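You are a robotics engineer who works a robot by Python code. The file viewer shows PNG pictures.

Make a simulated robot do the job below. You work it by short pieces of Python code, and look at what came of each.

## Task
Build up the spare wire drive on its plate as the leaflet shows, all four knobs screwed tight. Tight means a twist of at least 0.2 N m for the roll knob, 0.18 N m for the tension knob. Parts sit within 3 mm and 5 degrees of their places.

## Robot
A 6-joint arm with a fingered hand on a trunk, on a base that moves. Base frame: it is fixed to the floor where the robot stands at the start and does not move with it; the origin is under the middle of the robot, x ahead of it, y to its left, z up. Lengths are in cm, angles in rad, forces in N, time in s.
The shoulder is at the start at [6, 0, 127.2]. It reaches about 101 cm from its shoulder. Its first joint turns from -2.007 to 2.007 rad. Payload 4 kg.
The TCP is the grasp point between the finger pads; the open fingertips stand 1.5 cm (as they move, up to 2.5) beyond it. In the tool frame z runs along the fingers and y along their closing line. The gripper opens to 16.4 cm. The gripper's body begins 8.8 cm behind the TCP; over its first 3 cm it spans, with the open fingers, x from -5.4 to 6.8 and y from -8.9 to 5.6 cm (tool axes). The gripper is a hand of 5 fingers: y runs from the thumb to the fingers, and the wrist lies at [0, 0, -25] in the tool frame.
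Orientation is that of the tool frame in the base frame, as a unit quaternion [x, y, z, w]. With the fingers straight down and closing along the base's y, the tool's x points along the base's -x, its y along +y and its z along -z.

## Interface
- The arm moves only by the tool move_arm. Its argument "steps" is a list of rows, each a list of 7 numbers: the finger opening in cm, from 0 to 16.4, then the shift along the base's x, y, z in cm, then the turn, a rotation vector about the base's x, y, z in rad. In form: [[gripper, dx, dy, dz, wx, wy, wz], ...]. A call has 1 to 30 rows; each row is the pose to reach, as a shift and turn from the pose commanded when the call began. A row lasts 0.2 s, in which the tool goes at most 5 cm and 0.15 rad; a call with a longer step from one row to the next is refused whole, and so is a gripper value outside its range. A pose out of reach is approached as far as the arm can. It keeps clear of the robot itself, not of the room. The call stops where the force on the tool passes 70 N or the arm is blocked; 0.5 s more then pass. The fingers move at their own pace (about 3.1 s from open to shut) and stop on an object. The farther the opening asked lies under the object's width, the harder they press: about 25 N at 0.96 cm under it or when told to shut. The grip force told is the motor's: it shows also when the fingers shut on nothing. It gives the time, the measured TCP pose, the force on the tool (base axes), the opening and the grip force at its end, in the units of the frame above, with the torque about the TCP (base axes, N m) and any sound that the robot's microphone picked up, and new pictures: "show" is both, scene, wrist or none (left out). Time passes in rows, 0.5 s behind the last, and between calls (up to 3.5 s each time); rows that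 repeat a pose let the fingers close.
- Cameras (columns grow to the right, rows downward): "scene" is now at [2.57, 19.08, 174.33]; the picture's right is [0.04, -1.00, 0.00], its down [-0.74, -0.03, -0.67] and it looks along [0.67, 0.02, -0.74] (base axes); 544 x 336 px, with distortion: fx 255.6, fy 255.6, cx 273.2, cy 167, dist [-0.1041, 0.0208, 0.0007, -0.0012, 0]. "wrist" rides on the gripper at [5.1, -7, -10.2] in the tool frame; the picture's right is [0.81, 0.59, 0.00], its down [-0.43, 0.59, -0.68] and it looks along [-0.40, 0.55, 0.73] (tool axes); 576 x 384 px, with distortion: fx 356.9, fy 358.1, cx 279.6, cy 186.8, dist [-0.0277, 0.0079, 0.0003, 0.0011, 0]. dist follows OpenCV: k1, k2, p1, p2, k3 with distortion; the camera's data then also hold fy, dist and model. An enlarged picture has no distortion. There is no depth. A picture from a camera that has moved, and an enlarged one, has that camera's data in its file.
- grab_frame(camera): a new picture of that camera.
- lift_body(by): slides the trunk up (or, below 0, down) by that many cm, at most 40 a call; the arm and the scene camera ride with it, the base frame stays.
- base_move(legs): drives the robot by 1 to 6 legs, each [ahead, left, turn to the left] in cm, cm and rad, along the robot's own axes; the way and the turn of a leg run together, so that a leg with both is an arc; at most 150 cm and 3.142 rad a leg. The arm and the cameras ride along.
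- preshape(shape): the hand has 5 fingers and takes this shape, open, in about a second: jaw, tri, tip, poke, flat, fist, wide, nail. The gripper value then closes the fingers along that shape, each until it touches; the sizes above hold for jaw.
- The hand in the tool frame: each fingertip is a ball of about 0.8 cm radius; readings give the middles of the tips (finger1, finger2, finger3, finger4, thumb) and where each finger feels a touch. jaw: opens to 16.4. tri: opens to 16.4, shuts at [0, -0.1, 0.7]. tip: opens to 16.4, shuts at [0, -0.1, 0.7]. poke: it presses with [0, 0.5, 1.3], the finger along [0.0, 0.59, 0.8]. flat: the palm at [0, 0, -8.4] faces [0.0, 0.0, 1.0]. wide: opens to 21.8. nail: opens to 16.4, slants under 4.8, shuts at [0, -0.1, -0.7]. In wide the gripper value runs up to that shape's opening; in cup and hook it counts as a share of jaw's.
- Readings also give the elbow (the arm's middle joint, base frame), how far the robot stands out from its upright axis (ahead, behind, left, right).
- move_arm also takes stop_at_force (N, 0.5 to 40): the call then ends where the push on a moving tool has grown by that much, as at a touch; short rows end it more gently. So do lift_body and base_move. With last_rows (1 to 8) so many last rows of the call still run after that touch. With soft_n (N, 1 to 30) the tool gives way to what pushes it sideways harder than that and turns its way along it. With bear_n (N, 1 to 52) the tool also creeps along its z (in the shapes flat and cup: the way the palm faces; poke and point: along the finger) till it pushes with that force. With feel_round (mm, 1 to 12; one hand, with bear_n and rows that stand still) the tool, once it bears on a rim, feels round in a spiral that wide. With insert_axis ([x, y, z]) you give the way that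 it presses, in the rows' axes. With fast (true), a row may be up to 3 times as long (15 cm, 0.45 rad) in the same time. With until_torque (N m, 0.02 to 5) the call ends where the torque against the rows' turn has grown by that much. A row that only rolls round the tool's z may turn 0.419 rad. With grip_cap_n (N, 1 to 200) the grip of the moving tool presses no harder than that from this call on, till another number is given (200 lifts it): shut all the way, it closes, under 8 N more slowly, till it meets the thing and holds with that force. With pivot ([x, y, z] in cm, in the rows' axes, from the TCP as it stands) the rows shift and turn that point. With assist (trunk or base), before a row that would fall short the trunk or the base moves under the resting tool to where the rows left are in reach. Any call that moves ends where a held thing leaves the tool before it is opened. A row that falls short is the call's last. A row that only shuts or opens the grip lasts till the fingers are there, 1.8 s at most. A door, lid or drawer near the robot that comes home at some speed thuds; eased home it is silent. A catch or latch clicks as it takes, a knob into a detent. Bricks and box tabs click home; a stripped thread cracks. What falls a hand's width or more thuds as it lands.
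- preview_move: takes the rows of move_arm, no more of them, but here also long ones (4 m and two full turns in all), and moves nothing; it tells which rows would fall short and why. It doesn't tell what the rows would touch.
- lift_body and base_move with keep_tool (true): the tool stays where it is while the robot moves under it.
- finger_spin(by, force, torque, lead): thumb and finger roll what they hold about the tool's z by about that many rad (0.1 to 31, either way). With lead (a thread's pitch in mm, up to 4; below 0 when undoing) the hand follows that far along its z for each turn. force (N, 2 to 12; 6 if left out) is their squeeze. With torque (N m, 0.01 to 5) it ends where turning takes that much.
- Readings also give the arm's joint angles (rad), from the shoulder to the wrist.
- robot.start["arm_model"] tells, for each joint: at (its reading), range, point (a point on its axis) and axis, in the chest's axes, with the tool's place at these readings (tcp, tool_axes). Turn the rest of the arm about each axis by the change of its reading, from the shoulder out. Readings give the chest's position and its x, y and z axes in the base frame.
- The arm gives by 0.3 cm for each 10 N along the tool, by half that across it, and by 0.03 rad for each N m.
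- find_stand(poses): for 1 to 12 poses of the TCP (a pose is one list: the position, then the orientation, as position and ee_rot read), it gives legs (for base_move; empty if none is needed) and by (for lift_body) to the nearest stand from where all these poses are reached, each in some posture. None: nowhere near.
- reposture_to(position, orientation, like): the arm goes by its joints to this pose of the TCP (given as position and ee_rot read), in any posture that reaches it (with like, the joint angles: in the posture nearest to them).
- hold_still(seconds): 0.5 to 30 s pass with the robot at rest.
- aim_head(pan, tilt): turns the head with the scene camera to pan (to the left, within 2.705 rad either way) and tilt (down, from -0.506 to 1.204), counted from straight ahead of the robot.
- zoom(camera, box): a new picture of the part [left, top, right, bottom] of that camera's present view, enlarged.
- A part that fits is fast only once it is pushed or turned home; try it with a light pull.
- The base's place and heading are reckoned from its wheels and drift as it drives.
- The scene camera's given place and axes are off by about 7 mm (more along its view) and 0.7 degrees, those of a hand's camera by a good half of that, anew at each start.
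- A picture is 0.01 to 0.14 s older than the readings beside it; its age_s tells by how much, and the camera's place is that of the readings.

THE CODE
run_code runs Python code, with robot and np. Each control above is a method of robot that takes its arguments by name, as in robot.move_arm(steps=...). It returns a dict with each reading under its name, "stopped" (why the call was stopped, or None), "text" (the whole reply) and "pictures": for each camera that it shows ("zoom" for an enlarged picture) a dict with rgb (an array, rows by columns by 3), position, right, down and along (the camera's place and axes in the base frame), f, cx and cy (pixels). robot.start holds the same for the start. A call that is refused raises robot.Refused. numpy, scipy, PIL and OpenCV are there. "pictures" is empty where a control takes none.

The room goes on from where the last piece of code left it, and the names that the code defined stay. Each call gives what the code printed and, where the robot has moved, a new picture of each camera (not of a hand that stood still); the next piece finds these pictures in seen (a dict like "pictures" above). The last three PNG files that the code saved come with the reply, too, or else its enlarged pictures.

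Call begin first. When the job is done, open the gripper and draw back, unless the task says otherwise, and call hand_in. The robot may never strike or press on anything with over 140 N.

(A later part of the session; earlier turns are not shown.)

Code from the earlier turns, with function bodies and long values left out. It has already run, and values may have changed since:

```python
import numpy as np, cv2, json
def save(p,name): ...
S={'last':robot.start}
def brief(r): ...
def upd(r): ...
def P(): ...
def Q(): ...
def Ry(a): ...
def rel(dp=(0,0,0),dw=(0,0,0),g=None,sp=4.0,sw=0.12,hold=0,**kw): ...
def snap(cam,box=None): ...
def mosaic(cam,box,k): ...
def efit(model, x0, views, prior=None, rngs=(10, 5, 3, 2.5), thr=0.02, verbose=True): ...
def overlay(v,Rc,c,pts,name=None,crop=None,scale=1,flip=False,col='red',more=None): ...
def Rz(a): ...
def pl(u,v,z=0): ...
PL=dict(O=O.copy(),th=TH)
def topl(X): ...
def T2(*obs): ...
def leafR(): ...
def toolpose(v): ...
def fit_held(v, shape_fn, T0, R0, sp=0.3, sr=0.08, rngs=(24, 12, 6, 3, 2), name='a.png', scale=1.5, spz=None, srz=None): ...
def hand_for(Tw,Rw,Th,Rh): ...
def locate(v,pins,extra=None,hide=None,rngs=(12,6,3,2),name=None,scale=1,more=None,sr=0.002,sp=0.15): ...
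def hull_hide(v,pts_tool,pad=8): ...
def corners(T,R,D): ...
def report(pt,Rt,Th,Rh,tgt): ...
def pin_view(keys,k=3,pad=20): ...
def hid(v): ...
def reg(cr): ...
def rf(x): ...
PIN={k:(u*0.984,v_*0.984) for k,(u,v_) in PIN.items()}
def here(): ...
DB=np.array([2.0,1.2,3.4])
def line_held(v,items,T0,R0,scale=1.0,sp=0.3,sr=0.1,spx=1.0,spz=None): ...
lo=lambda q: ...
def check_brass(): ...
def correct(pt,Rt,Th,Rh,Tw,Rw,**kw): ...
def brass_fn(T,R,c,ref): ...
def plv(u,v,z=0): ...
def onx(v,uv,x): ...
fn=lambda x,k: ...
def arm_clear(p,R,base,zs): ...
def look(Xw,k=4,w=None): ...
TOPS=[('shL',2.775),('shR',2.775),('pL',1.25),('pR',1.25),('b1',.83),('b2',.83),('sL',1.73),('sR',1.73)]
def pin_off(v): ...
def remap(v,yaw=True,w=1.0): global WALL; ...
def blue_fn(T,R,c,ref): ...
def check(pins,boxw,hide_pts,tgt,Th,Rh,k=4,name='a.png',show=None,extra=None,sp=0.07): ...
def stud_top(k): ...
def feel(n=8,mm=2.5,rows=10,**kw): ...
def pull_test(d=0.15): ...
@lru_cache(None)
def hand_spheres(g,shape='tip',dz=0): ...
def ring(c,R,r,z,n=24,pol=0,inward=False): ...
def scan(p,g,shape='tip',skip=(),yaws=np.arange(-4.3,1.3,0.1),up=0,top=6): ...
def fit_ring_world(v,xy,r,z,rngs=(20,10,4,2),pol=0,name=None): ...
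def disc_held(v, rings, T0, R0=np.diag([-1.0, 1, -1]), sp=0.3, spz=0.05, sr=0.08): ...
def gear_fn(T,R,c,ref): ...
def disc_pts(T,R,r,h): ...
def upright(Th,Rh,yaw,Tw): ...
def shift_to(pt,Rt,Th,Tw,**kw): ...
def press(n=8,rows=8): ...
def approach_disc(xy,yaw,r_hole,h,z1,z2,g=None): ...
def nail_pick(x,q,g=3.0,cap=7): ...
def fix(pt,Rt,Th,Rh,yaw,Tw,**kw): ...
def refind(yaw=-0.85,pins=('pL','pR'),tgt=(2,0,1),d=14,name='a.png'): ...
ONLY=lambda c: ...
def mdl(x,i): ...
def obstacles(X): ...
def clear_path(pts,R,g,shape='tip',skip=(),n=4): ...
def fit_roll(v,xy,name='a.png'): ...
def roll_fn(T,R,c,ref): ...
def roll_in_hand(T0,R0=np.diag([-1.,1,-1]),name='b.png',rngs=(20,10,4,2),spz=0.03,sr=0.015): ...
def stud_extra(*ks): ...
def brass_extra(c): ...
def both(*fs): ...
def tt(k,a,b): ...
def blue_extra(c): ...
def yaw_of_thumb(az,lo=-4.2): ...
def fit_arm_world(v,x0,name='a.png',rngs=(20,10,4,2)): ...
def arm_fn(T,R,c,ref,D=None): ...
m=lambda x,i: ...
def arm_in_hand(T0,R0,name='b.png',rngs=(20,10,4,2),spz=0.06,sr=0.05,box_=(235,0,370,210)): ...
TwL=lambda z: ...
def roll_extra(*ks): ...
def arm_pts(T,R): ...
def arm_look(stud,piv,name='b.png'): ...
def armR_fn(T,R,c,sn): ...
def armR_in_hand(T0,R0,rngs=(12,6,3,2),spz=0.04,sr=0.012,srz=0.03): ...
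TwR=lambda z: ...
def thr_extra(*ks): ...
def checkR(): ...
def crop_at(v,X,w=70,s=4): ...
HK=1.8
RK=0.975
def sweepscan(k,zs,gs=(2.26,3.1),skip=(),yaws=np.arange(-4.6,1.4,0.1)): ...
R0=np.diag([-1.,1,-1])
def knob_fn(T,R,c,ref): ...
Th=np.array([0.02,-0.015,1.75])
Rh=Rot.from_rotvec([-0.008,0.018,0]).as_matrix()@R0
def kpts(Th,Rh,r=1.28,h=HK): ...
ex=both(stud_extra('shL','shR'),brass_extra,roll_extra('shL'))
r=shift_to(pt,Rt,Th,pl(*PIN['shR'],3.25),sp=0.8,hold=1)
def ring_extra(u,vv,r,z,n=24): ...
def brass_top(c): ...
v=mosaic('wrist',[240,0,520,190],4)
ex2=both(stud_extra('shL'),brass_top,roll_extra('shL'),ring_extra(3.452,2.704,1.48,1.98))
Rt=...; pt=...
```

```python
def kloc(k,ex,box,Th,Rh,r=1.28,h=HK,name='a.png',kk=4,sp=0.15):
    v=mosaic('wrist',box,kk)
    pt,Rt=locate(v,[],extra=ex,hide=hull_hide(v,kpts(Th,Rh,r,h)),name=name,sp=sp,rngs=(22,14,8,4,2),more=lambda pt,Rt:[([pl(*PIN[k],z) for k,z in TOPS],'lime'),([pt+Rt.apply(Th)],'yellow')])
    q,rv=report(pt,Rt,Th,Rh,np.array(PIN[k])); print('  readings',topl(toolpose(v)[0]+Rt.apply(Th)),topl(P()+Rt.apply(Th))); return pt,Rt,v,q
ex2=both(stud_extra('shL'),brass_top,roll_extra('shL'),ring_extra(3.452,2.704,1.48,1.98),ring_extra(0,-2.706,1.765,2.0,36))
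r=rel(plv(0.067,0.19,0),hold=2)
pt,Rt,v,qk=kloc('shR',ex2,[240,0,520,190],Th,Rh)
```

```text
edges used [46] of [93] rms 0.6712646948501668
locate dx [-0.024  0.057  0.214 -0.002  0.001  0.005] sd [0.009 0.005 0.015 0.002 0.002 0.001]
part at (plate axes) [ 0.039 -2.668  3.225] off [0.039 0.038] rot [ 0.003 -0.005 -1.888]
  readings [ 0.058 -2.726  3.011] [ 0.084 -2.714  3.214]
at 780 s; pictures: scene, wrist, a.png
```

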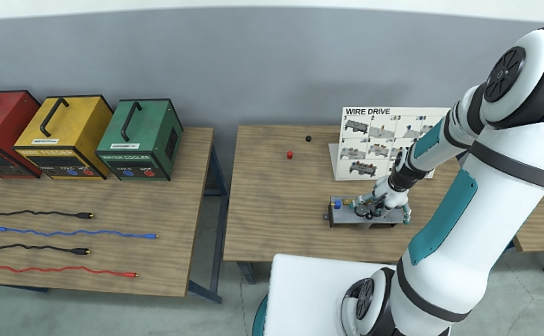

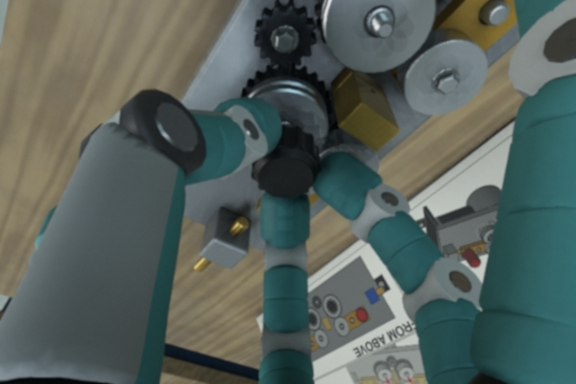

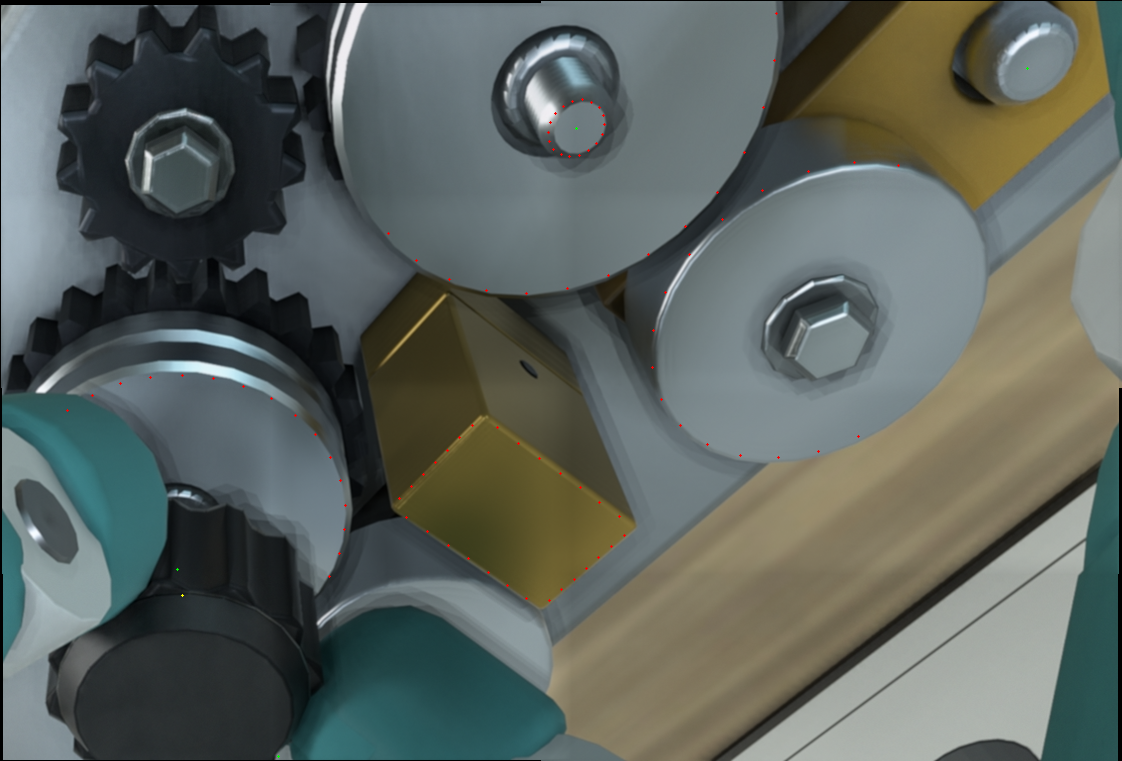

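```python
def st(r):
    print({k:r.get(k) for k in('stopped','heard','mean force','force','wrist_torque','width','gripper_force') if r.get(k) is not None},'tcp',topl(r['position']),'t',r['time_s'])
r=rel(plv(-0.03,-0.03,-0.25),sp=0.15,stop_at_force=2); st(r)
r=rel([0,0,-0.8],sp=0.06,stop_at_force=2); st(r)
r=upd(robot.hold_still(seconds=0.6)); st(r)
pt,Rt,v,qk=kloc('shR',ex2,[240,0,520,190],Th,Rh)
```

```text
{'force': [-0.5, 0.4, 0.3], 'wrist_torque': [0.03, -0.02, 0.01], 'width': 1.99, 'gripper_force': 8.5} tcp [-0.084 -2.713  4.484] t 780.7
STOPPED stopped in row 8: the force on the tool changed by as much as was asked; the commanded pose now lies on the row's line, as far along as the tool got
{'stopped': "stopped in row 8: the force on the tool changed by as much as was asked; the commanded pose now lies on the row's line, as far along as the tool got", 'force': [-0.2, -0.2, -2.0], 'wrist_torque': [0.01, 0.03, 0.02], 'width': 1.99, 'gripper_force': 9.6} tcp [ 0.047 -2.593  4.194] t 782.8
{'mean force': [-0.84, 0.52, -1.98], 'force': [-0.4, 0.8, -1.4], 'wrist_torque': [0.03, 0.01, 0.05], 'width': 1.93, 'gripper_force': 8.3} tcp [ 0.055 -2.614  4.194] t 783.4
edges used [36] of [90] rms 0.4543559501588814
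locate dx [-0.062 -0.027  0.141 -0.001  0.     0.003] sd [0.009 0.005 0.013 0.002 0.002 0.001]
part at (plate axes) [-0.084 -2.613  2.613] off [-0.084  0.093] rot [ 0.005 -0.007 -1.89 ]
  readings [-0.02  -2.592  2.472] [ 0.035 -2.62   2.444]
at 783 s; pictures: scene, wrist, a.png
```

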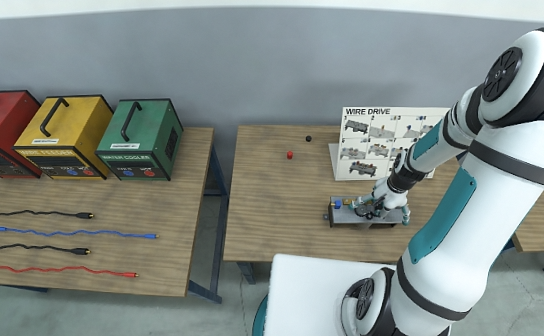

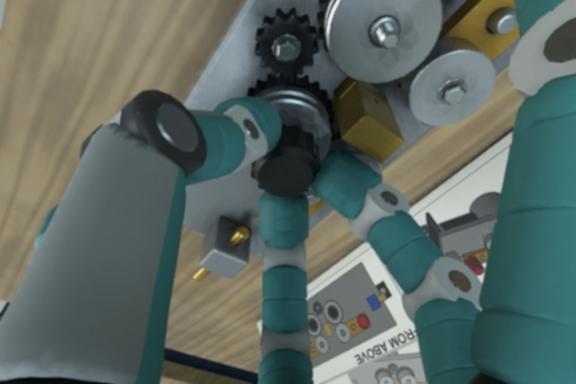

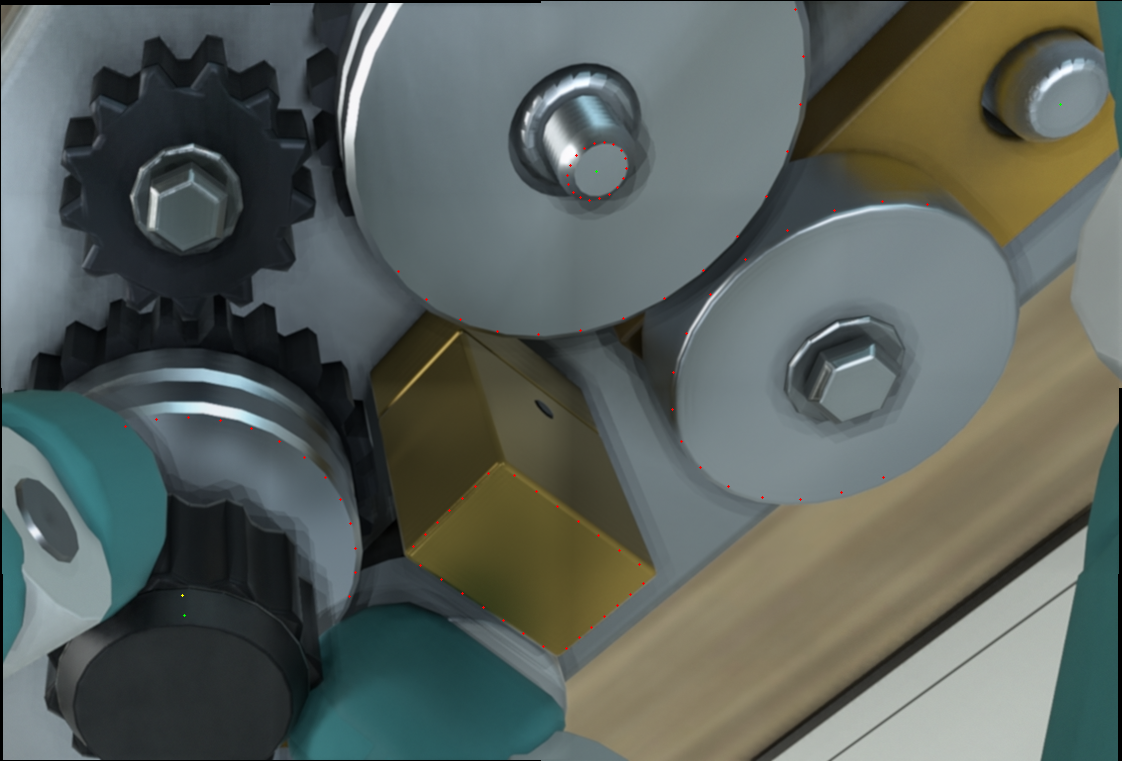

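```python
def yaw_now():
    a=Q().apply([0,-1,0]); return np.arctan2(a[1],a[0])+np.pi/2
def turn(a,dz=0,sw=0.12,pivot=None,hold=0,g=None,dxy=(0,0),**kw):
    if g is not None: S['g']=g
    n=int(np.ceil(abs(a)/sw)); rows=[[S['g'],dxy[0]*i/n,dxy[1]*i/n,dz*i/n,0,0,a*i/n] for i in range(1,n+1)]; rows+=[rows[-1]]*hold
    if pivot is not None: kw['pivot']=[float(t) for t in pivot]
    return upd(robot.move_arm(steps=rows,**kw))
r=upd(robot.move_arm(steps=[[0,0,0,0,0,0,0]]*5,bear_n=2)); st(r)
piv=Q().apply(Th); print(piv)
r=turn(-1.05,dz=-0.017,sw=0.08,pivot=piv,until_torque=0.12,hold=3); st(r); print(yaw_now(), r['touch'])
v=snap('wrist'); v=look(P()+Q().apply([0,0,1.2]),k=2.5); save(v,'a.png')
```

```text
{'mean force': [-0.83, 0.32, 1.88], 'force': [-0.1, -0.6, 2.2], 'wrist_torque': [0.0, 0.01, 0.04], 'width': 2.0, 'gripper_force': 12.0} tcp [-0.062 -2.685  4.094] t 784.8
[-0.018 -0.006 -1.75 ]
{'mean force': [-0.34, 2.17, 1.79], 'force': [-1.4, 2.2, 2.2], 'wrist_torque': [0.02, -0.02, 0.01], 'width': 2.0, 'gripper_force': 12.0} tcp [ 0.081 -2.657  4.094] t 788.3
3.430428085631872 [None, [0.68, 1.05, 0.6], [-0.8, 1.12, 0.77], None, [-0.01, -1.13, 0.73]]
at 788 s; pictures: scene, wrist, a.png
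```

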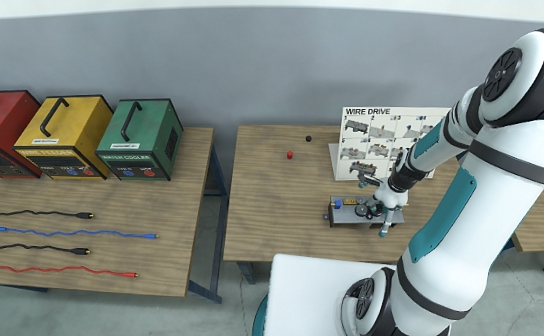

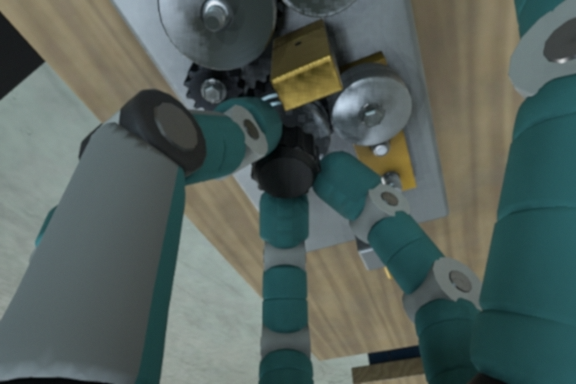

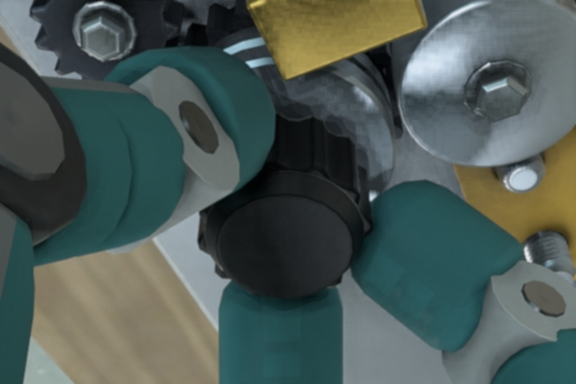

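```python
r=rel([0,0.04,0.08],hold=4); st(r)
r=rel([0,0,0.07],hold=4); st(r)
r=rel([0,0,-0.09],hold=4); st(r)
```

```text
{'mean force': [-0.26, 0.49, 0.5], 'force': [-1.6, 1.1, 0.3], 'wrist_torque': [-0.04, 0.0, 0.05], 'width': 1.94, 'gripper_force': 8.7} tcp [ 0.074 -2.626  4.134] t 789.4
{'mean force': [-0.55, 1.57, -0.3], 'force': [-1.3, 2.1, 0.4], 'wrist_torque': [0.01, -0.03, 0.0], 'width': 1.85, 'gripper_force': 8.3} tcp [ 0.032 -2.652  4.184] t 790.9
{'mean force': [-0.82, 1.52, -0.64], 'force': [-0.9, 2.5, -0.6], 'wrist_torque': [-0.03, 0.03, 0.02], 'width': 1.96, 'gripper_force': 11.7} tcp [ 0.032 -2.642  4.174] t 792.4
at 792 s; pictures: scene, wrist
```

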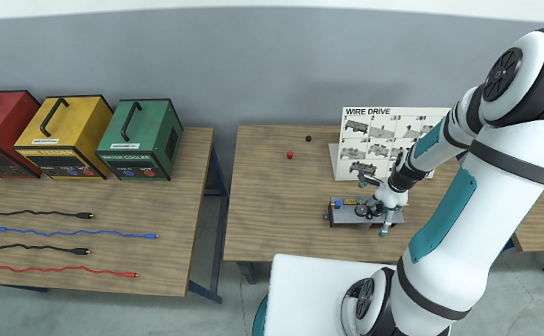

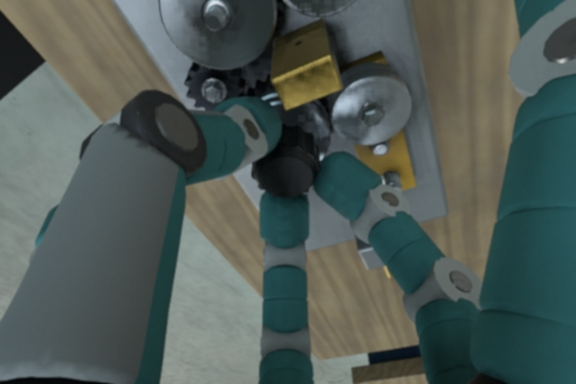

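```python
r=upd(robot.move_arm(steps=[[0,0,0,0,0,0,0]]*4,bear_n=2)); st(r)
r=rel(g=3.1,hold=2); st(r); print(r['fingertips'],r.get('touch'))
v=look(P()+Q().apply([0,0,0.6]),k=4)
Tk,Rk=fit_held(v,knob_fn,Th,R0,sp=0.3,spz=0.1,sr=0.1,srz=0.001,rngs=(20,10,6,3,2),name='a.png',scale=1.5)
pt,Rt=toolpose(v); print(Tk,'axis in world',Rt.apply(Rk[:,2]),'at',topl(pt+Rt.apply(Tk)))
```

```text
{'mean force': [-0.58, 0.71, 2.16], 'force': [-1.0, -0.4, 2.0], 'wrist_torque': [0.0, 0.04, 0.03], 'width': 2.03, 'gripper_force': 12.1} tcp [ 0.004 -2.62   4.104] t 793.7
{'mean force': [-0.02, -0.07, 0.95], 'force': [0.3, 0.7, 1.0], 'wrist_torque': [0.0, 0.0, 0.0], 'width': 3.15, 'gripper_force': 0.0} tcp [-0.115 -2.6    4.064] t 795.6
[[10.88, -3.56, -0.64], [1.41, 1.84, 0.7], [-1.43, 1.82, 0.6], [-11.17, -3.56, -1.0], [-0.06, -2.41, 0.71]] None
edges used [31] of [48] rms 0.35879700797678815
held dx [-0.045  0.061 -0.084 -0.013  0.007 -0.   ] sd [0.019 0.025 0.024 0.005 0.006 0.001]
[-0.025  0.046  1.666] axis in world [0.005 0.011 1.   ] at [ 0.022 -2.568  2.378]
at 796 s; pictures: scene, wrist, a.png
```

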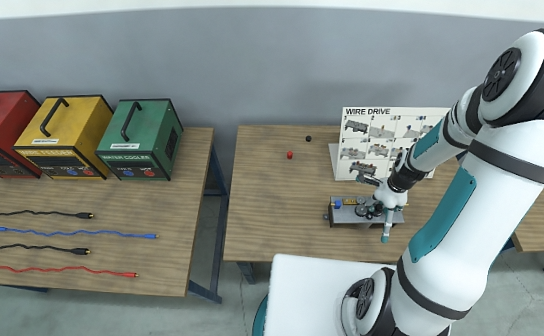

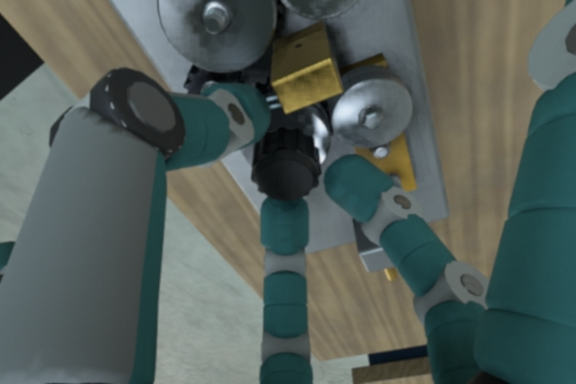

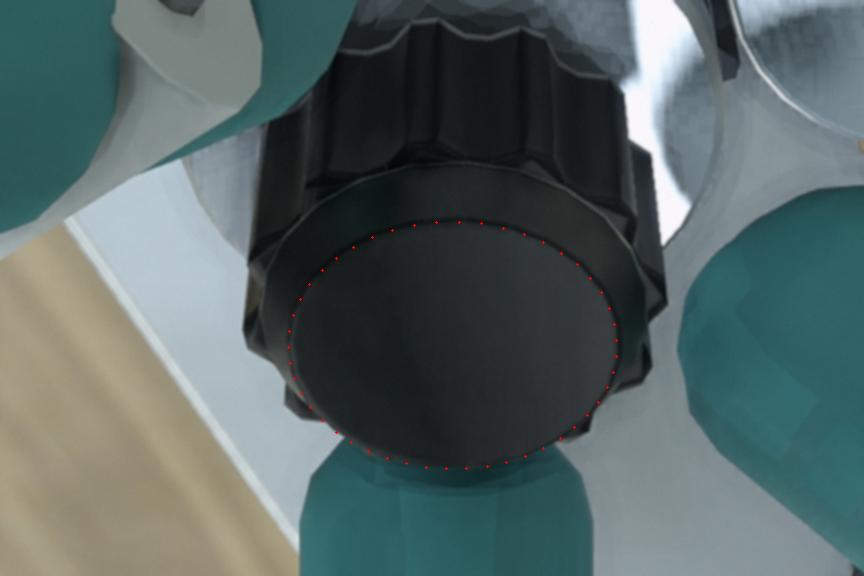

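```python
def knob_in_tool(T0,name='a.png',r=RK,h=HK,k=4):
    v=look(P()+Q().apply([0,0,T0[2]-h+0.4]),k=k)
    import io,contextlib
    with contextlib.redirect_stdout(io.StringIO()) as f:
        T,R_=fit_held(v,lambda T,R,c,ref:ring(T,R,r,h,n=48),np.array(T0,float),R0,sp=0.3,spz=0.15,sr=0.006,srz=0.001,rngs=(20,10,6,3,2),name=name,scale=1.5)
    print(f.getvalue().split('\n')[0],'knob in tool',T,'plate',topl(P()+Q().apply(T))); return T
def level(yaw):
    return (Ry(yaw)*Q().inv()).as_rotvec()
y=yaw_now(); print(y)
r=rel([0,0,0.08],level(y),hold=1); st(r)
r=turn(1.06,sw=0.14,hold=1); st(r); print(yaw_now(),Q().apply([0,0,1]),r.get('touch'))
Tk=knob_in_tool(Tk)
```

```text
3.430428085631872
{'force': [-0.6, -1.1, 0.1], 'wrist_torque': [-0.01, 0.0, 0.02], 'width': 3.15, 'gripper_force': 0.1} tcp [-0.023 -2.698  4.094] t 796.1
{'force': [-0.4, 0.1, 0.5], 'wrist_torque': [0.0, 0.01, 0.02], 'width': 3.15, 'gripper_force': 0.0} tcp [ 0.035 -2.843  4.014] t 798.3
4.487012337705207 [-0.002 -0.001 -1.   ] None
edges used [32] of [48] rms 0.4471588788859929 knob in tool [ 0.127 -0.222  1.648] plate [-0.14  -2.656  2.366]
at 798 s; pictures: scene, wrist, a.png
```

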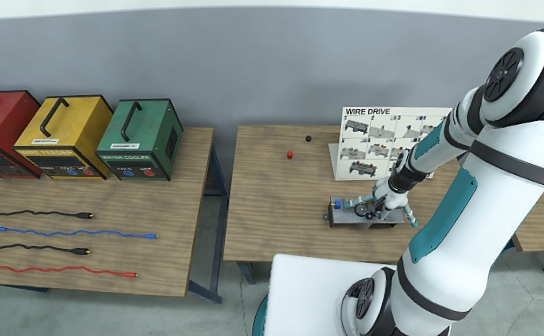

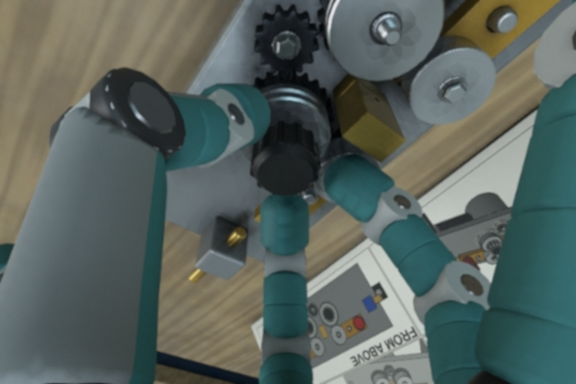

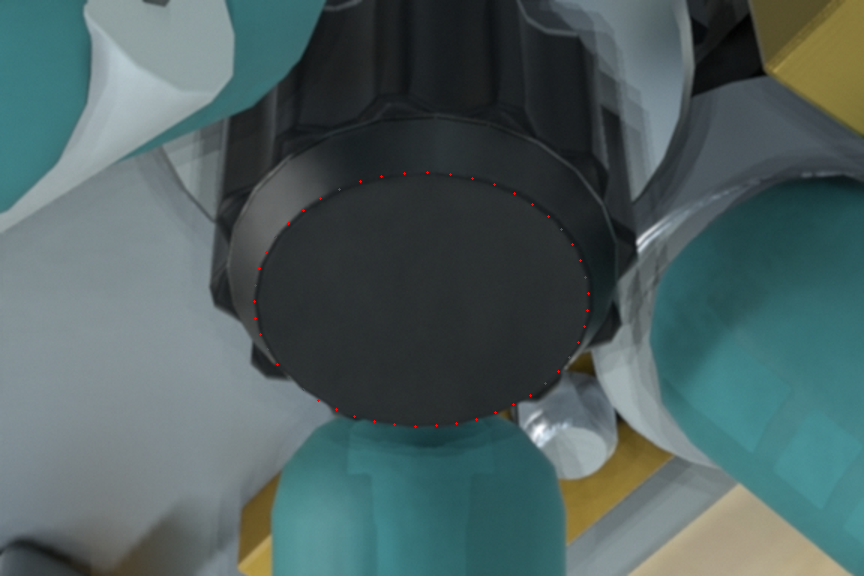

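```python
def touch_c(r):
    t=r.get('touch'); 
    if not t: return None
    return [None if a is None else a for a in t]
def stroke(a=1.1,gopen=3.15,cap=10,tq=0.1,pitch=0.1,sw=0.14,back=True,log=True):
    r1=upd(robot.move_arm(steps=[[0,0,0,0,0,0,0]]*3,grip_cap_n=cap)); S['g']=0
    y0=yaw_now()
    r2=turn(-a,dz=-pitch*a/6.283,sw=sw,until_torque=tq,hold=2)
    d=(y0-yaw_now()+np.pi)%(2*np.pi)-np.pi
    if log: print('t',r2['time_s'],'turned %.2f'%d,'F1',r1.get('mean force'),'F2',r2.get('mean force',r2['force']),'Mz',r2['wrist_torque'][2],'w',r2['width'],'tcp',topl(r2['position']),r2['stopped'] or '',r1.get('heard') or '',r2.get('heard') or '')
    if r2['stopped'] or not back: return r1,r2,None
    S['g']=gopen; n=int(np.ceil(a/0.14))
    rows=[[gopen,0,0,0,0,0,0]]*2+[[gopen,0,0,0,0,0,a*i/n] for i in range(1,n+1)]
    r3=upd(robot.move_arm(steps=rows))
    return r1,r2,r3
r=rel(Q().apply(Tk-[0.05,-0.04,1.80]),hold=1); Tk=knob_in_tool(Tk-[0.07,-0.18,-0.15])
for i in range(3):
    r1,r2,r3=stroke(); print('   ',r1.get('touch'))
    if r3 is None: break
print(yaw_now()); Tk=knob_in_tool(Tk)
```

```text
edges used [28] of [48] rms 0.45617510670592154 knob in tool [0.021 0.019 1.873] plate [-0.124 -2.475  2.45 ]
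t 802.7 turned 1.11 F1 [1.1, -0.3, 0.16] F2 [2.38, -3.13, -0.19] Mz 0.1 w 2.24 tcp [-0.095 -2.601  4.314]   
    [None, [0.82, 1.01, 0.7], [-0.93, 1.08, 0.65], None, [0.18, -1.18, 0.6]]
t 810.8 turned 1.09 F1 [1.4, -0.34, 0.14] F2 [3.59, -0.12, -0.48] Mz 0.01 w 2.01 tcp [-0.042 -2.576  4.274]   
    [None, [0.81, 1.01, 0.72], [-0.84, 1.1, 0.76], None, [0.03, -1.14, 0.63]]
t 818.5 turned 1.11 F1 [1.32, -0.12, 0.18] F2 [3.78, -0.06, 0.23] Mz 0.03 w 2.1 tcp [ 0.004 -2.62   4.284]   
    [None, [0.75, 1.04, 0.76], [-1.0, 1.19, 0.69], None, [-0.04, -0.97, 0.59]]
4.488576437391908
edges used [27] of [48] rms 0.4472760468194506 knob in tool [0.022 0.087 1.864] plate [-0.056 -2.563  2.48 ]
at 822 s; pictures: scene, wrist, a.png
```

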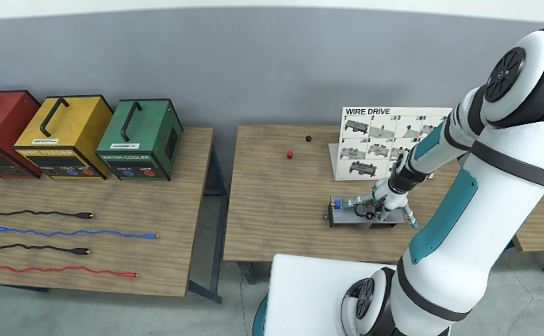

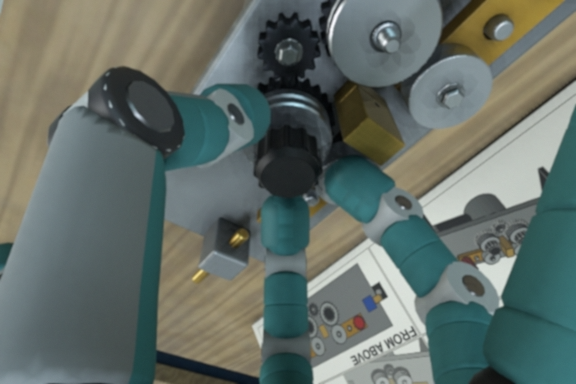

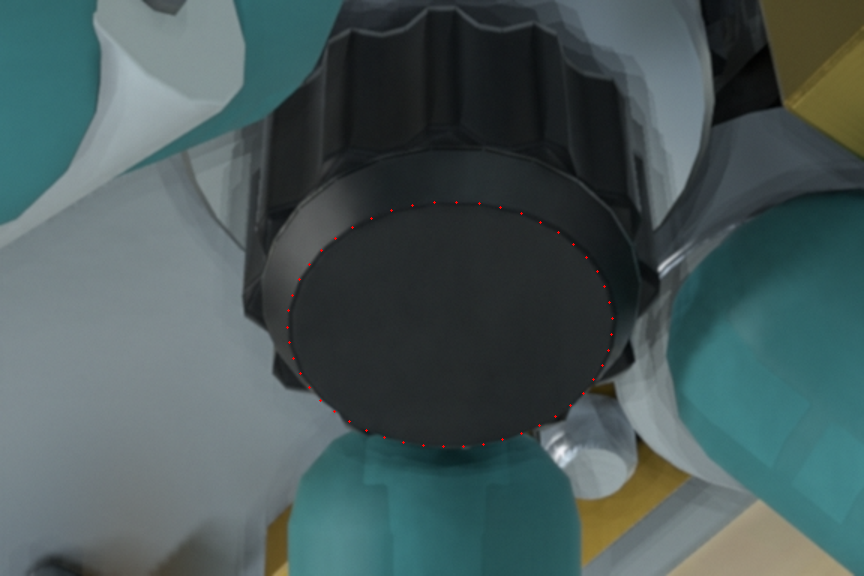

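```python
import io,contextlib
def kheight(k,ex,box,z0,r=RK,h=HK,name='a.png',hr=1.28):
    v=mosaic('wrist',box,4); pt,Rt=toolpose(v)
    Tk_=Rt.inv().apply(pl(*PIN[k],z0)-pt)
    with contextlib.redirect_stdout(io.StringIO()) as f:
        pt,Rt=locate(v,[],extra=ex,hide=hull_hide(v,kpts(Tk_,R0,hr,h)),sp=0.15,rngs=(22,14,8,4,2))
        Rc,c=v['cp']
        m=lambda x,i:(Rc,c,ring(pl(PIN[k][0]+x[1],PIN[k][1]+x[2],x[0]),np.eye(3),r,h,n=48))
        x,sd=efit(m,[z0,0,0],[v],prior=lambda x:np.array([(x[0]-z0)/0.3,x[1]/0.01,x[2]/0.01]),rngs=(20,10,5,3,2))
    L=f.getvalue().split('\n')
    overlay(v,Rc,c,ex(c)+m(x,0)[2],name,scale=1)
    print(L[0],'|',L[2],'| knob bottom z %.3f'%x[0],x[1:],'tcp',topl(pt)); return x[0],topl(pt)
zk,tc=kheight('shR',ex2,[240,0,480,205],2.5)
TOT={'shR':1.05+3.3}
def strokes(k,n,a=1.1,pitch=0.1,cap=10,tq=0.1,gopen=3.15,gain=0.012):
    for i in range(n):
        r1,r2,r3=stroke(a,gopen,cap,tq,pitch)
        if r3 is None: return r2
        TOT[k]=TOT.get(k,0)+a
        F=np.array(r1['mean force'])+np.array(r2['mean force']); d=np.clip(F*gain,-0.06,0.06); d[2]=0
        if np.linalg.norm(d)>0.025: rel(d)
    return None
strokes('shR',6); print(TOT)
zk,tc=kheight('shR',ex2,[240,0,480,205],zk-0.1,name='b.png')
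```

```text
edges used [30] of [101] rms 0.6912627577098309 | edges used [25] of [48] rms 0.4751592522311741 | knob bottom z 2.371 [0.001 0.011] tcp [-0.172 -2.585  4.376]
t 825.9 turned 1.10 F1 [1.47, 0.16, 0.18] F2 [3.08, -0.91, 0.96] Mz 0.01 w 2.27 tcp [-0.035 -2.607  4.334]   
t 833.4 turned 1.10 F1 [0.72, -0.02, 0.49] F2 [1.72, -3.68, 0.29] Mz 0.03 w 2.1 tcp [ 0.042 -2.643  4.334]   
t 840.8 turned 1.10 F1 [0.68, -0.69, 0.22] F2 [1.96, -1.4, 0.05] Mz 0.02 w 2.19 tcp [-0.021 -2.798  4.134]   
t 848.4 turned 1.11 F1 [-0.02, -0.48, 0.26] F2 [3.16, 0.11, -0.03] Mz 0.04 w 2.04 tcp [-0.003 -2.71   4.314]   
t 855.9 turned 1.10 F1 [-0.19, 0.35, 0.08] F2 [0.43, -1.56, 0.23] Mz 0.02 w 2.0 tcp [ 0.002 -2.64   4.074]   
t 863.3 turned 1.10 F1 [1.05, -0.21, 0.11] F2 [0.37, -1.45, 1.55] Mz 0.03 w 2.25 tcp [-0.017 -2.749  4.164]   
{'shR': 10.949999999999998}
edges used [35] of [100] rms 0.6106714379518977 | edges used [15] of [48] rms 0.5403075269774321 | knob bottom z 2.242 [-0.016 -0.006] tcp [ 0.098 -2.639  4.204]
at 867 s; pictures: scene, wrist, a.png, b.png
```

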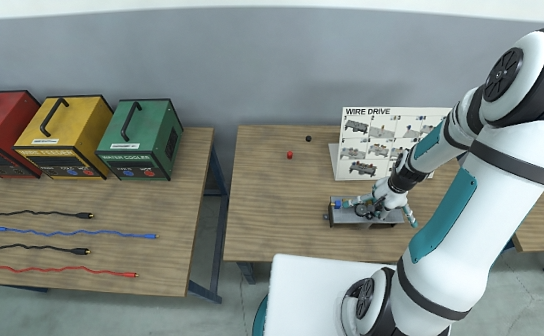

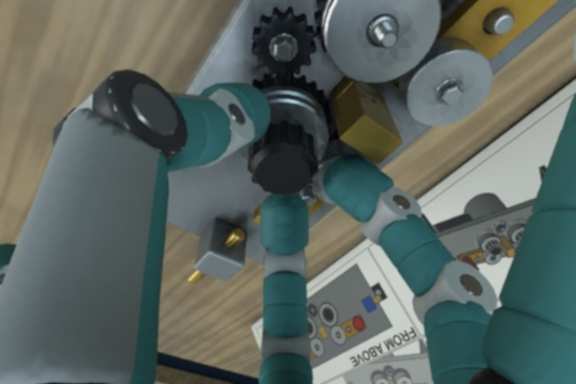

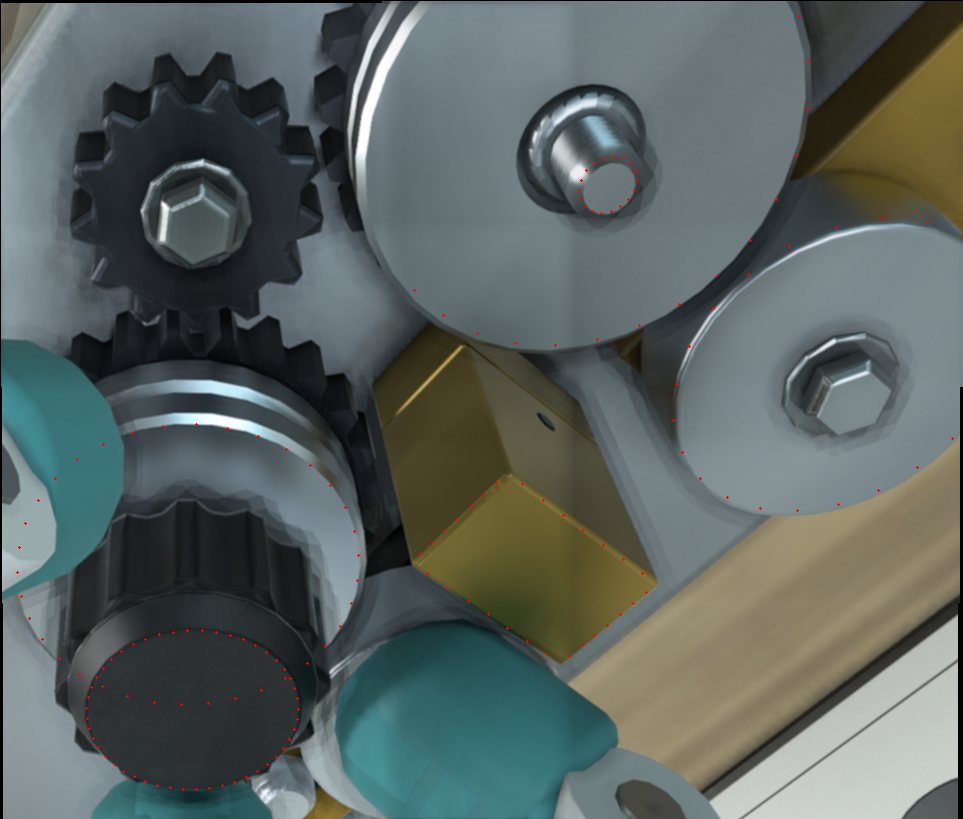

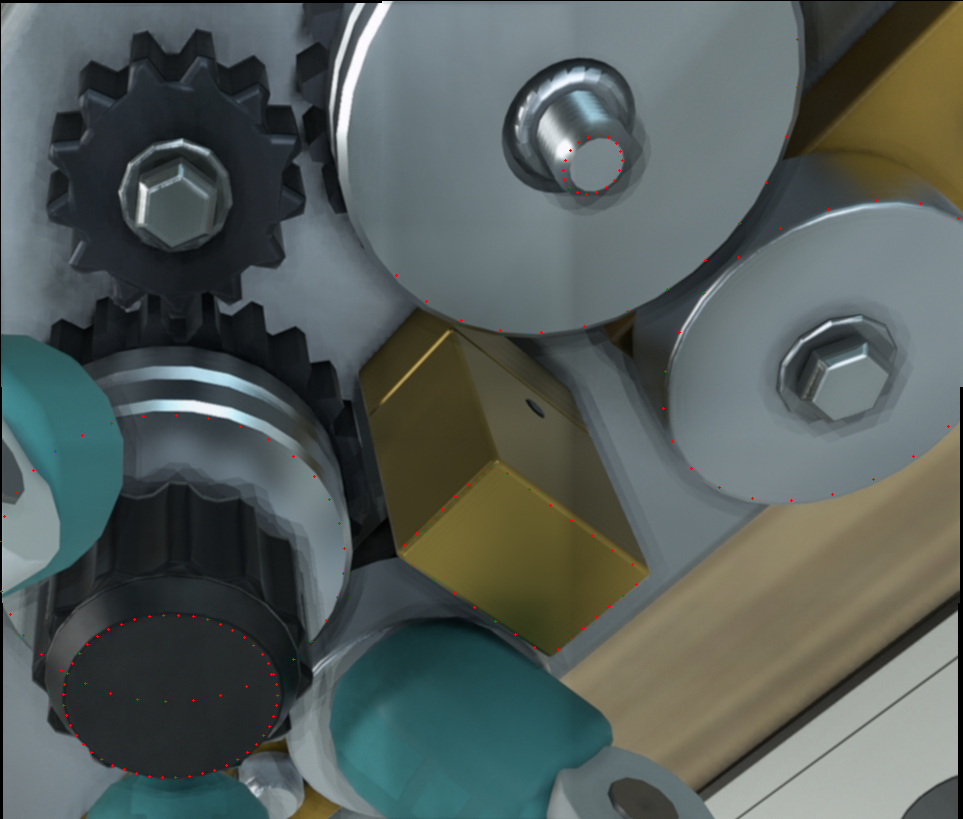

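```python
rel(plv(-0.05,-0.03,0))
r=strokes('shR',10); print(TOT,r and r['stopped'])
if r is None: zk,tc=kheight('shR',ex2,[240,0,480,205],zk-0.17,name='b.png')
```

```text
t 871.6 turned 1.09 F1 [-0.31, 0.47, 0.23] F2 [2.36, -0.39, -0.12] Mz 0.0 w 1.91 tcp [ 0.027 -2.702  4.104]   
t 878.5 turned 1.10 F1 [0.21, -0.06, 0.42] F2 [2.23, -3.36, 0.27] Mz 0.02 w 2.34 tcp [-0.007 -2.749  4.034]   
t 886.1 turned 1.10 F1 [0.44, -0.26, -0.2] F2 [-0.24, -0.72, -0.17] Mz 0.03 w 2.38 tcp [ 0.059 -2.805  3.934]   
t 893.2 turned 1.10 F1 [-0.28, -0.09, 0.25] F2 [-0.32, -1.33, 0.21] Mz 0.03 w 2.19 tcp [ 0.049 -2.684  4.144]   
t 900.4 turned 1.10 F1 [0.29, 0.29, 0.18] F2 [-0.4, 1.33, 0.16] Mz 0.04 w 2.09 tcp [-0.094 -2.832  3.984]   
t 907.6 turned 1.10 F1 [0.04, -0.21, 0.26] F2 [-0.69, -1.28, 0.55] Mz 0.03 w 2.11 tcp [-0.085 -2.723  3.844]   
t 914.6 turned 1.10 F1 [-0.11, -0.04, 0.42] F2 [2.22, -1.02, 0.91] Mz 0.04 w 2.13 tcp [-0.039 -2.777  4.054]   
t 921.9 turned 1.10 F1 [0.42, 0.0, 0.22] F2 [1.36, 0.05, -0.13] Mz 0.02 w 2.1 tcp [ 0.166 -2.604  4.064]   
t 929.0 turned 1.10 F1 [-0.17, 0.29, 0.04] F2 [-0.56, -1.01, 0.7] Mz 0.03 w 2.04 tcp [-0.066 -2.734  4.014]   
t 936.2 turned 1.10 F1 [-0.03, -0.13, 0.25] F2 [-0.63, 1.89, 0.01] Mz 0.01 w 2.15 tcp [-0.058 -2.755  3.994]   
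{'shR': 21.950000000000003} None
edges used [39] of [101] rms 0.5654644868504829 | edges used [26] of [48] rms 0.5381425160945704 | knob bottom z 2.072 [0.005 0.015] tcp [ 0.02  -2.681  3.947]
at 940 s; pictures: scene, wrist, b.png
```

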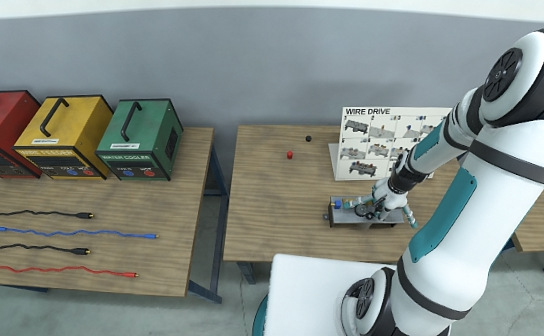

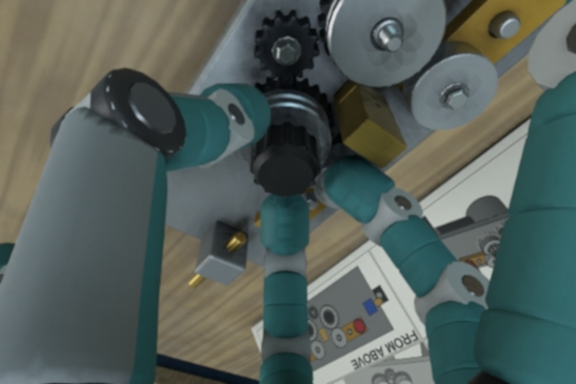

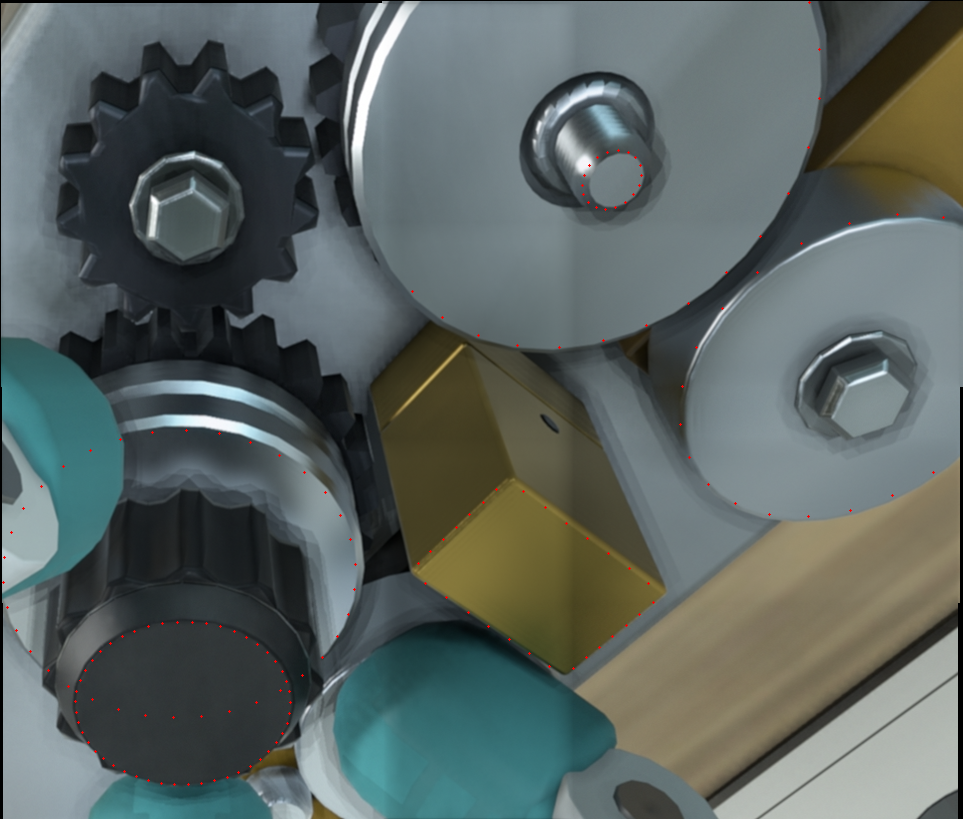

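```python
r=strokes('shR',8); print(TOT,r and r['stopped'])
if r is None: zk,tc=kheight('shR',ex2,[240,0,480,205],zk-0.1,name='b.png')
else: print(r['text'])
```

```text
t 943.4 turned 1.10 F1 [0.05, 0.03, -0.11] F2 [-0.55, 1.35, -0.55] Mz 0.04 w 2.16 tcp [ 0.023 -2.752  3.834]   
t 950.6 turned 1.11 F1 [-0.12, 0.39, 0.1] F2 [-0.79, -1.2, 0.75] Mz 0.04 w 2.06 tcp [-0.001 -2.8    3.824]   
t 957.7 turned 1.10 F1 [-0.05, 0.03, 0.15] F2 [-1.07, -1.41, 0.23] Mz 0.03 w 2.38 tcp [ 0.013 -2.872  3.954]   
t 964.6 turned 0.94 F1 [-0.17, 0.31, 0.01] F2 [0.4, 1.2, -0.9] Mz 0.11 w 2.07 tcp [-0.148 -2.757  3.904] stopped in row 9: the torque grew by the amount asked; the commanded pose is now the measured one  
{'shR': 25.250000000000007} stopped in row 9: the torque grew by the amount asked; the commanded pose is now the measured one
time_s: 964.6
position: [70.13, 17.77, 94.4]
ee_rot: [0.979, 0.204, -0.004, 0.0]
force: [0.4, 1.2, -0.9]
wrist_torque: [0.0, 0.0, 0.11]
width: 2.07
gripper_force: 9.5
shape: tip
fingertips: [[8.9, -2.92, 0.42], [1.32, 1.36, 0.73], [-1.17, 1.41, 0.61], [-9.04, -2.91, 0.47], [0.0, -1.74, 0.57]]
touch: [-, [0.88, 0.87, 0.7], [-0.77, 1.01, 0.61], -, [0.13, -1.29, 0.57]]
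joint angles: [0.312, 0.49, 0.0, 2.335, -0.014, 0.319, 0.841]
elbow: [54.86, 23.02, 156.91]
joints allow a turn about the tool's z of: [2.094, -3.84]
trunk travel left (down, up): [-80.2, 18.8]
robot x, y, heading: [30.06, 30.12, -0.019]
stands out: [48.6, 33.1, 31.4, 31.7]
chest position: [30.07, 29.88, 127.44]
chest axes: [[0.9998, -0.0213, -0.0013], [0.0213, 0.9998, -0.0007], [0.0013, 0.0006, 1.0]]
head pan, tilt: [0.101, 1.0]
stopped in row 9: the torque grew by the amount asked; the commanded pose is now the measured one
at 965 s; pictures: scene, wrist
```

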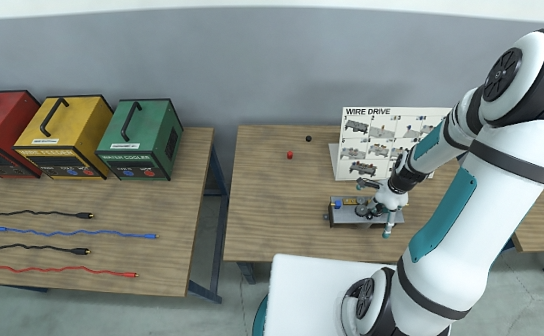

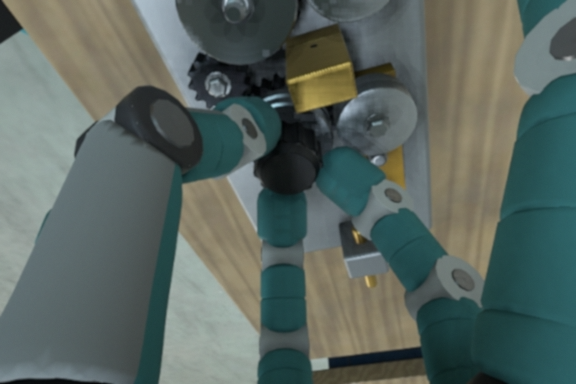

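```python
def mz(n=5):
    a=[upd(robot.hold_still(seconds=0.5)) for i in range(n)]
    return np.mean([r['wrist_torque'] for r in a],0),np.mean([r['mean force'] for r in a],0),a[-1]
S['g']=3.15
r=upd(robot.move_arm(steps=[[3.15,0,0,0,0,0,0]]*2)); a=4.488-yaw_now(); print(a)
r=turn(a,sw=0.14,hold=1); m0,f0,r=mz(); print('free',m0,f0,yaw_now())
Tk=knob_in_tool([0.05,-0.04,1.85])
r=upd(robot.move_arm(steps=[[0,0,0,0,0,0,0]]*5,grip_cap_n=25)); S['g']=0; st(r); print(r['touch'])
m,f,r=mz(3); print('gripped',m-m0,f)
y0=yaw_now()
for i in range(4):
    r=turn(-0.05,sw=0.025,until_torque=0.2); m,f,r2=mz(3); print('turned %.3f'%(y0-yaw_now()),'M',m-m0,'F',f,r2['gripper_force'],r2['fingertips'][4],r['stopped'],r.get('heard'))
    if (m-m0)[2]>0.2: break
```

```text
0.9418128573356519
free [-0.002 -0.008  0.006] [0.042 0.168 0.084] 4.485775413793688
edges used [33] of [48] rms 0.48995709112335395 knob in tool [ 0.138 -0.026  1.7  ] plate [-0.164 -2.668  2.043]
{'mean force': [-0.28, 0.06, 0.22], 'force': [-0.3, 0.0, -0.8], 'wrist_torque': [-0.04, -0.01, 0.04], 'width': 2.23, 'gripper_force': 18.1} tcp [-0.192 -2.804  3.684] t 972.5
[None, [0.83, 1.21, 0.56], [-0.75, 1.1, 0.61], None, [0.1, -1.23, 0.61]]
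gripped [ 0.009 -0.012  0.027] [-0.63  -0.21  -0.043]
turned 0.047 M [0.019 0.025 0.014] F [ 0.06 -0.14 -2.72] 24.8 [0.05, -1.77, 0.7] None None
turned 0.097 M [0.045 0.015 0.051] F [ 0.237  2.937 -3.663] 24.7 [0.05, -1.77, 0.7] None None
turned 0.143 M [0.032 0.015 0.121] F [-0.093  2.747 -0.32 ] 25.9 [0.05, -1.77, 0.7] None None
turned 0.192 M [0.035 0.021 0.157] F [-0.09  2.37 -0.19] 25.1 [0.05, -1.77, 0.7] None None
at 984 s; pictures: scene, wrist, a.png
```

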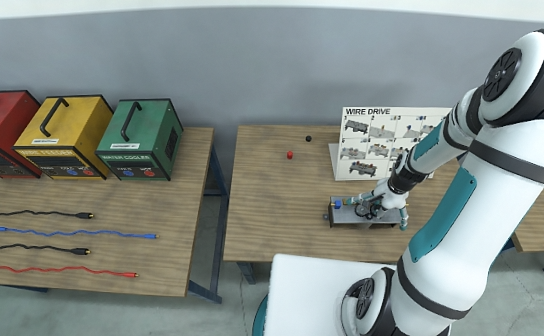

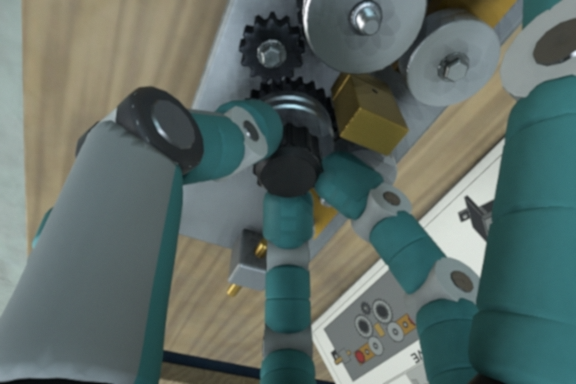

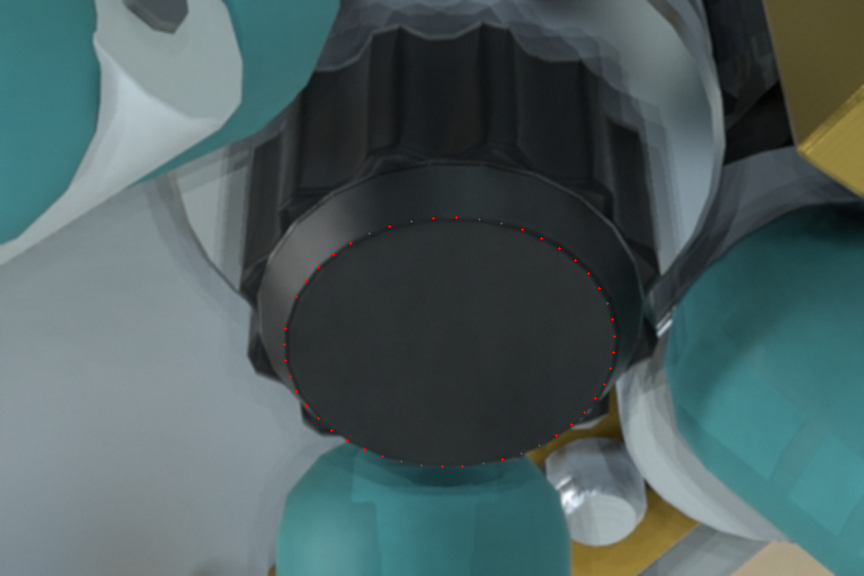

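```python
for i in range(8):
    r=turn(-0.05,sw=0.025,until_torque=0.2); m,f,r2=mz(3); print('turned %.3f'%(y0-yaw_now()),'M',m-m0,'F',f,r2['gripper_force'],r2['touch'],r['stopped'],r.get('heard'))
    if (m-m0)[2]>0.275: break
v=look(P()+Q().apply([0,0,1.0]),k=3); save(v,'a.png')
```

```text
turned 0.249 M [0.039 0.008 0.174] F [ 3.117  2.847 -2.203] 24.9 [None, [0.65, 1.01, 0.57], [-0.81, 1.03, 0.59], None, [-0.21, -1.16, 0.55]] None None
turned 0.294 M [0.042 0.015 0.031] F [ 3.373  0.643 -2.96 ] 25.3 [None, [0.76, 1.05, 0.62], [-0.86, 0.93, 0.63], None, [-0.15, -1.28, 0.56]] None None
turned 0.345 M [0.019 0.015 0.047] F [ 2.947  0.007 -3.39 ] 25.4 [None, [0.91, 1.02, 0.65], [-0.69, 1.01, 0.49], None, [0.0, -1.34, 0.66]] None None
turned 0.395 M [0.009 0.018 0.091] F [ 2.953  0.123 -2.773] 25.2 [None, [1.06, 0.98, 0.55], [-0.69, 0.96, 0.42], None, [0.0, -1.3, 0.62]] None None
turned 0.448 M [0.032 0.005 0.074] F [ 2.797  0.67  -1.167] 25.0 [None, [0.83, 0.97, 0.57], [-0.69, 1.04, 0.52], None, [-0.01, -1.18, 0.61]] None None
turned 0.497 M [0.019 0.001 0.071] F [ 2.51   0.307 -0.09 ] 25.0 [None, [0.91, 1.0, 0.71], [-0.62, 0.97, 0.62], None, [-0.01, -1.29, 0.51]] None None
turned 0.543 M [ 0.039 -0.005  0.101] F [ 3.213  0.837 -0.057] 24.9 [None, [0.93, 0.96, 0.6], [-0.71, 0.98, 0.41], None, [-0.01, -1.36, 0.62]] None None
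turned 0.597 M [-0.001  0.018  0.087] F [ 0.57  -0.393  0.237] 24.2 [None, [0.88, 0.97, 0.57], [-0.81, 0.94, 0.48], None, [0.02, -1.22, 0.56]] None None
at 1003 s; pictures: scene, wrist, a.png
```

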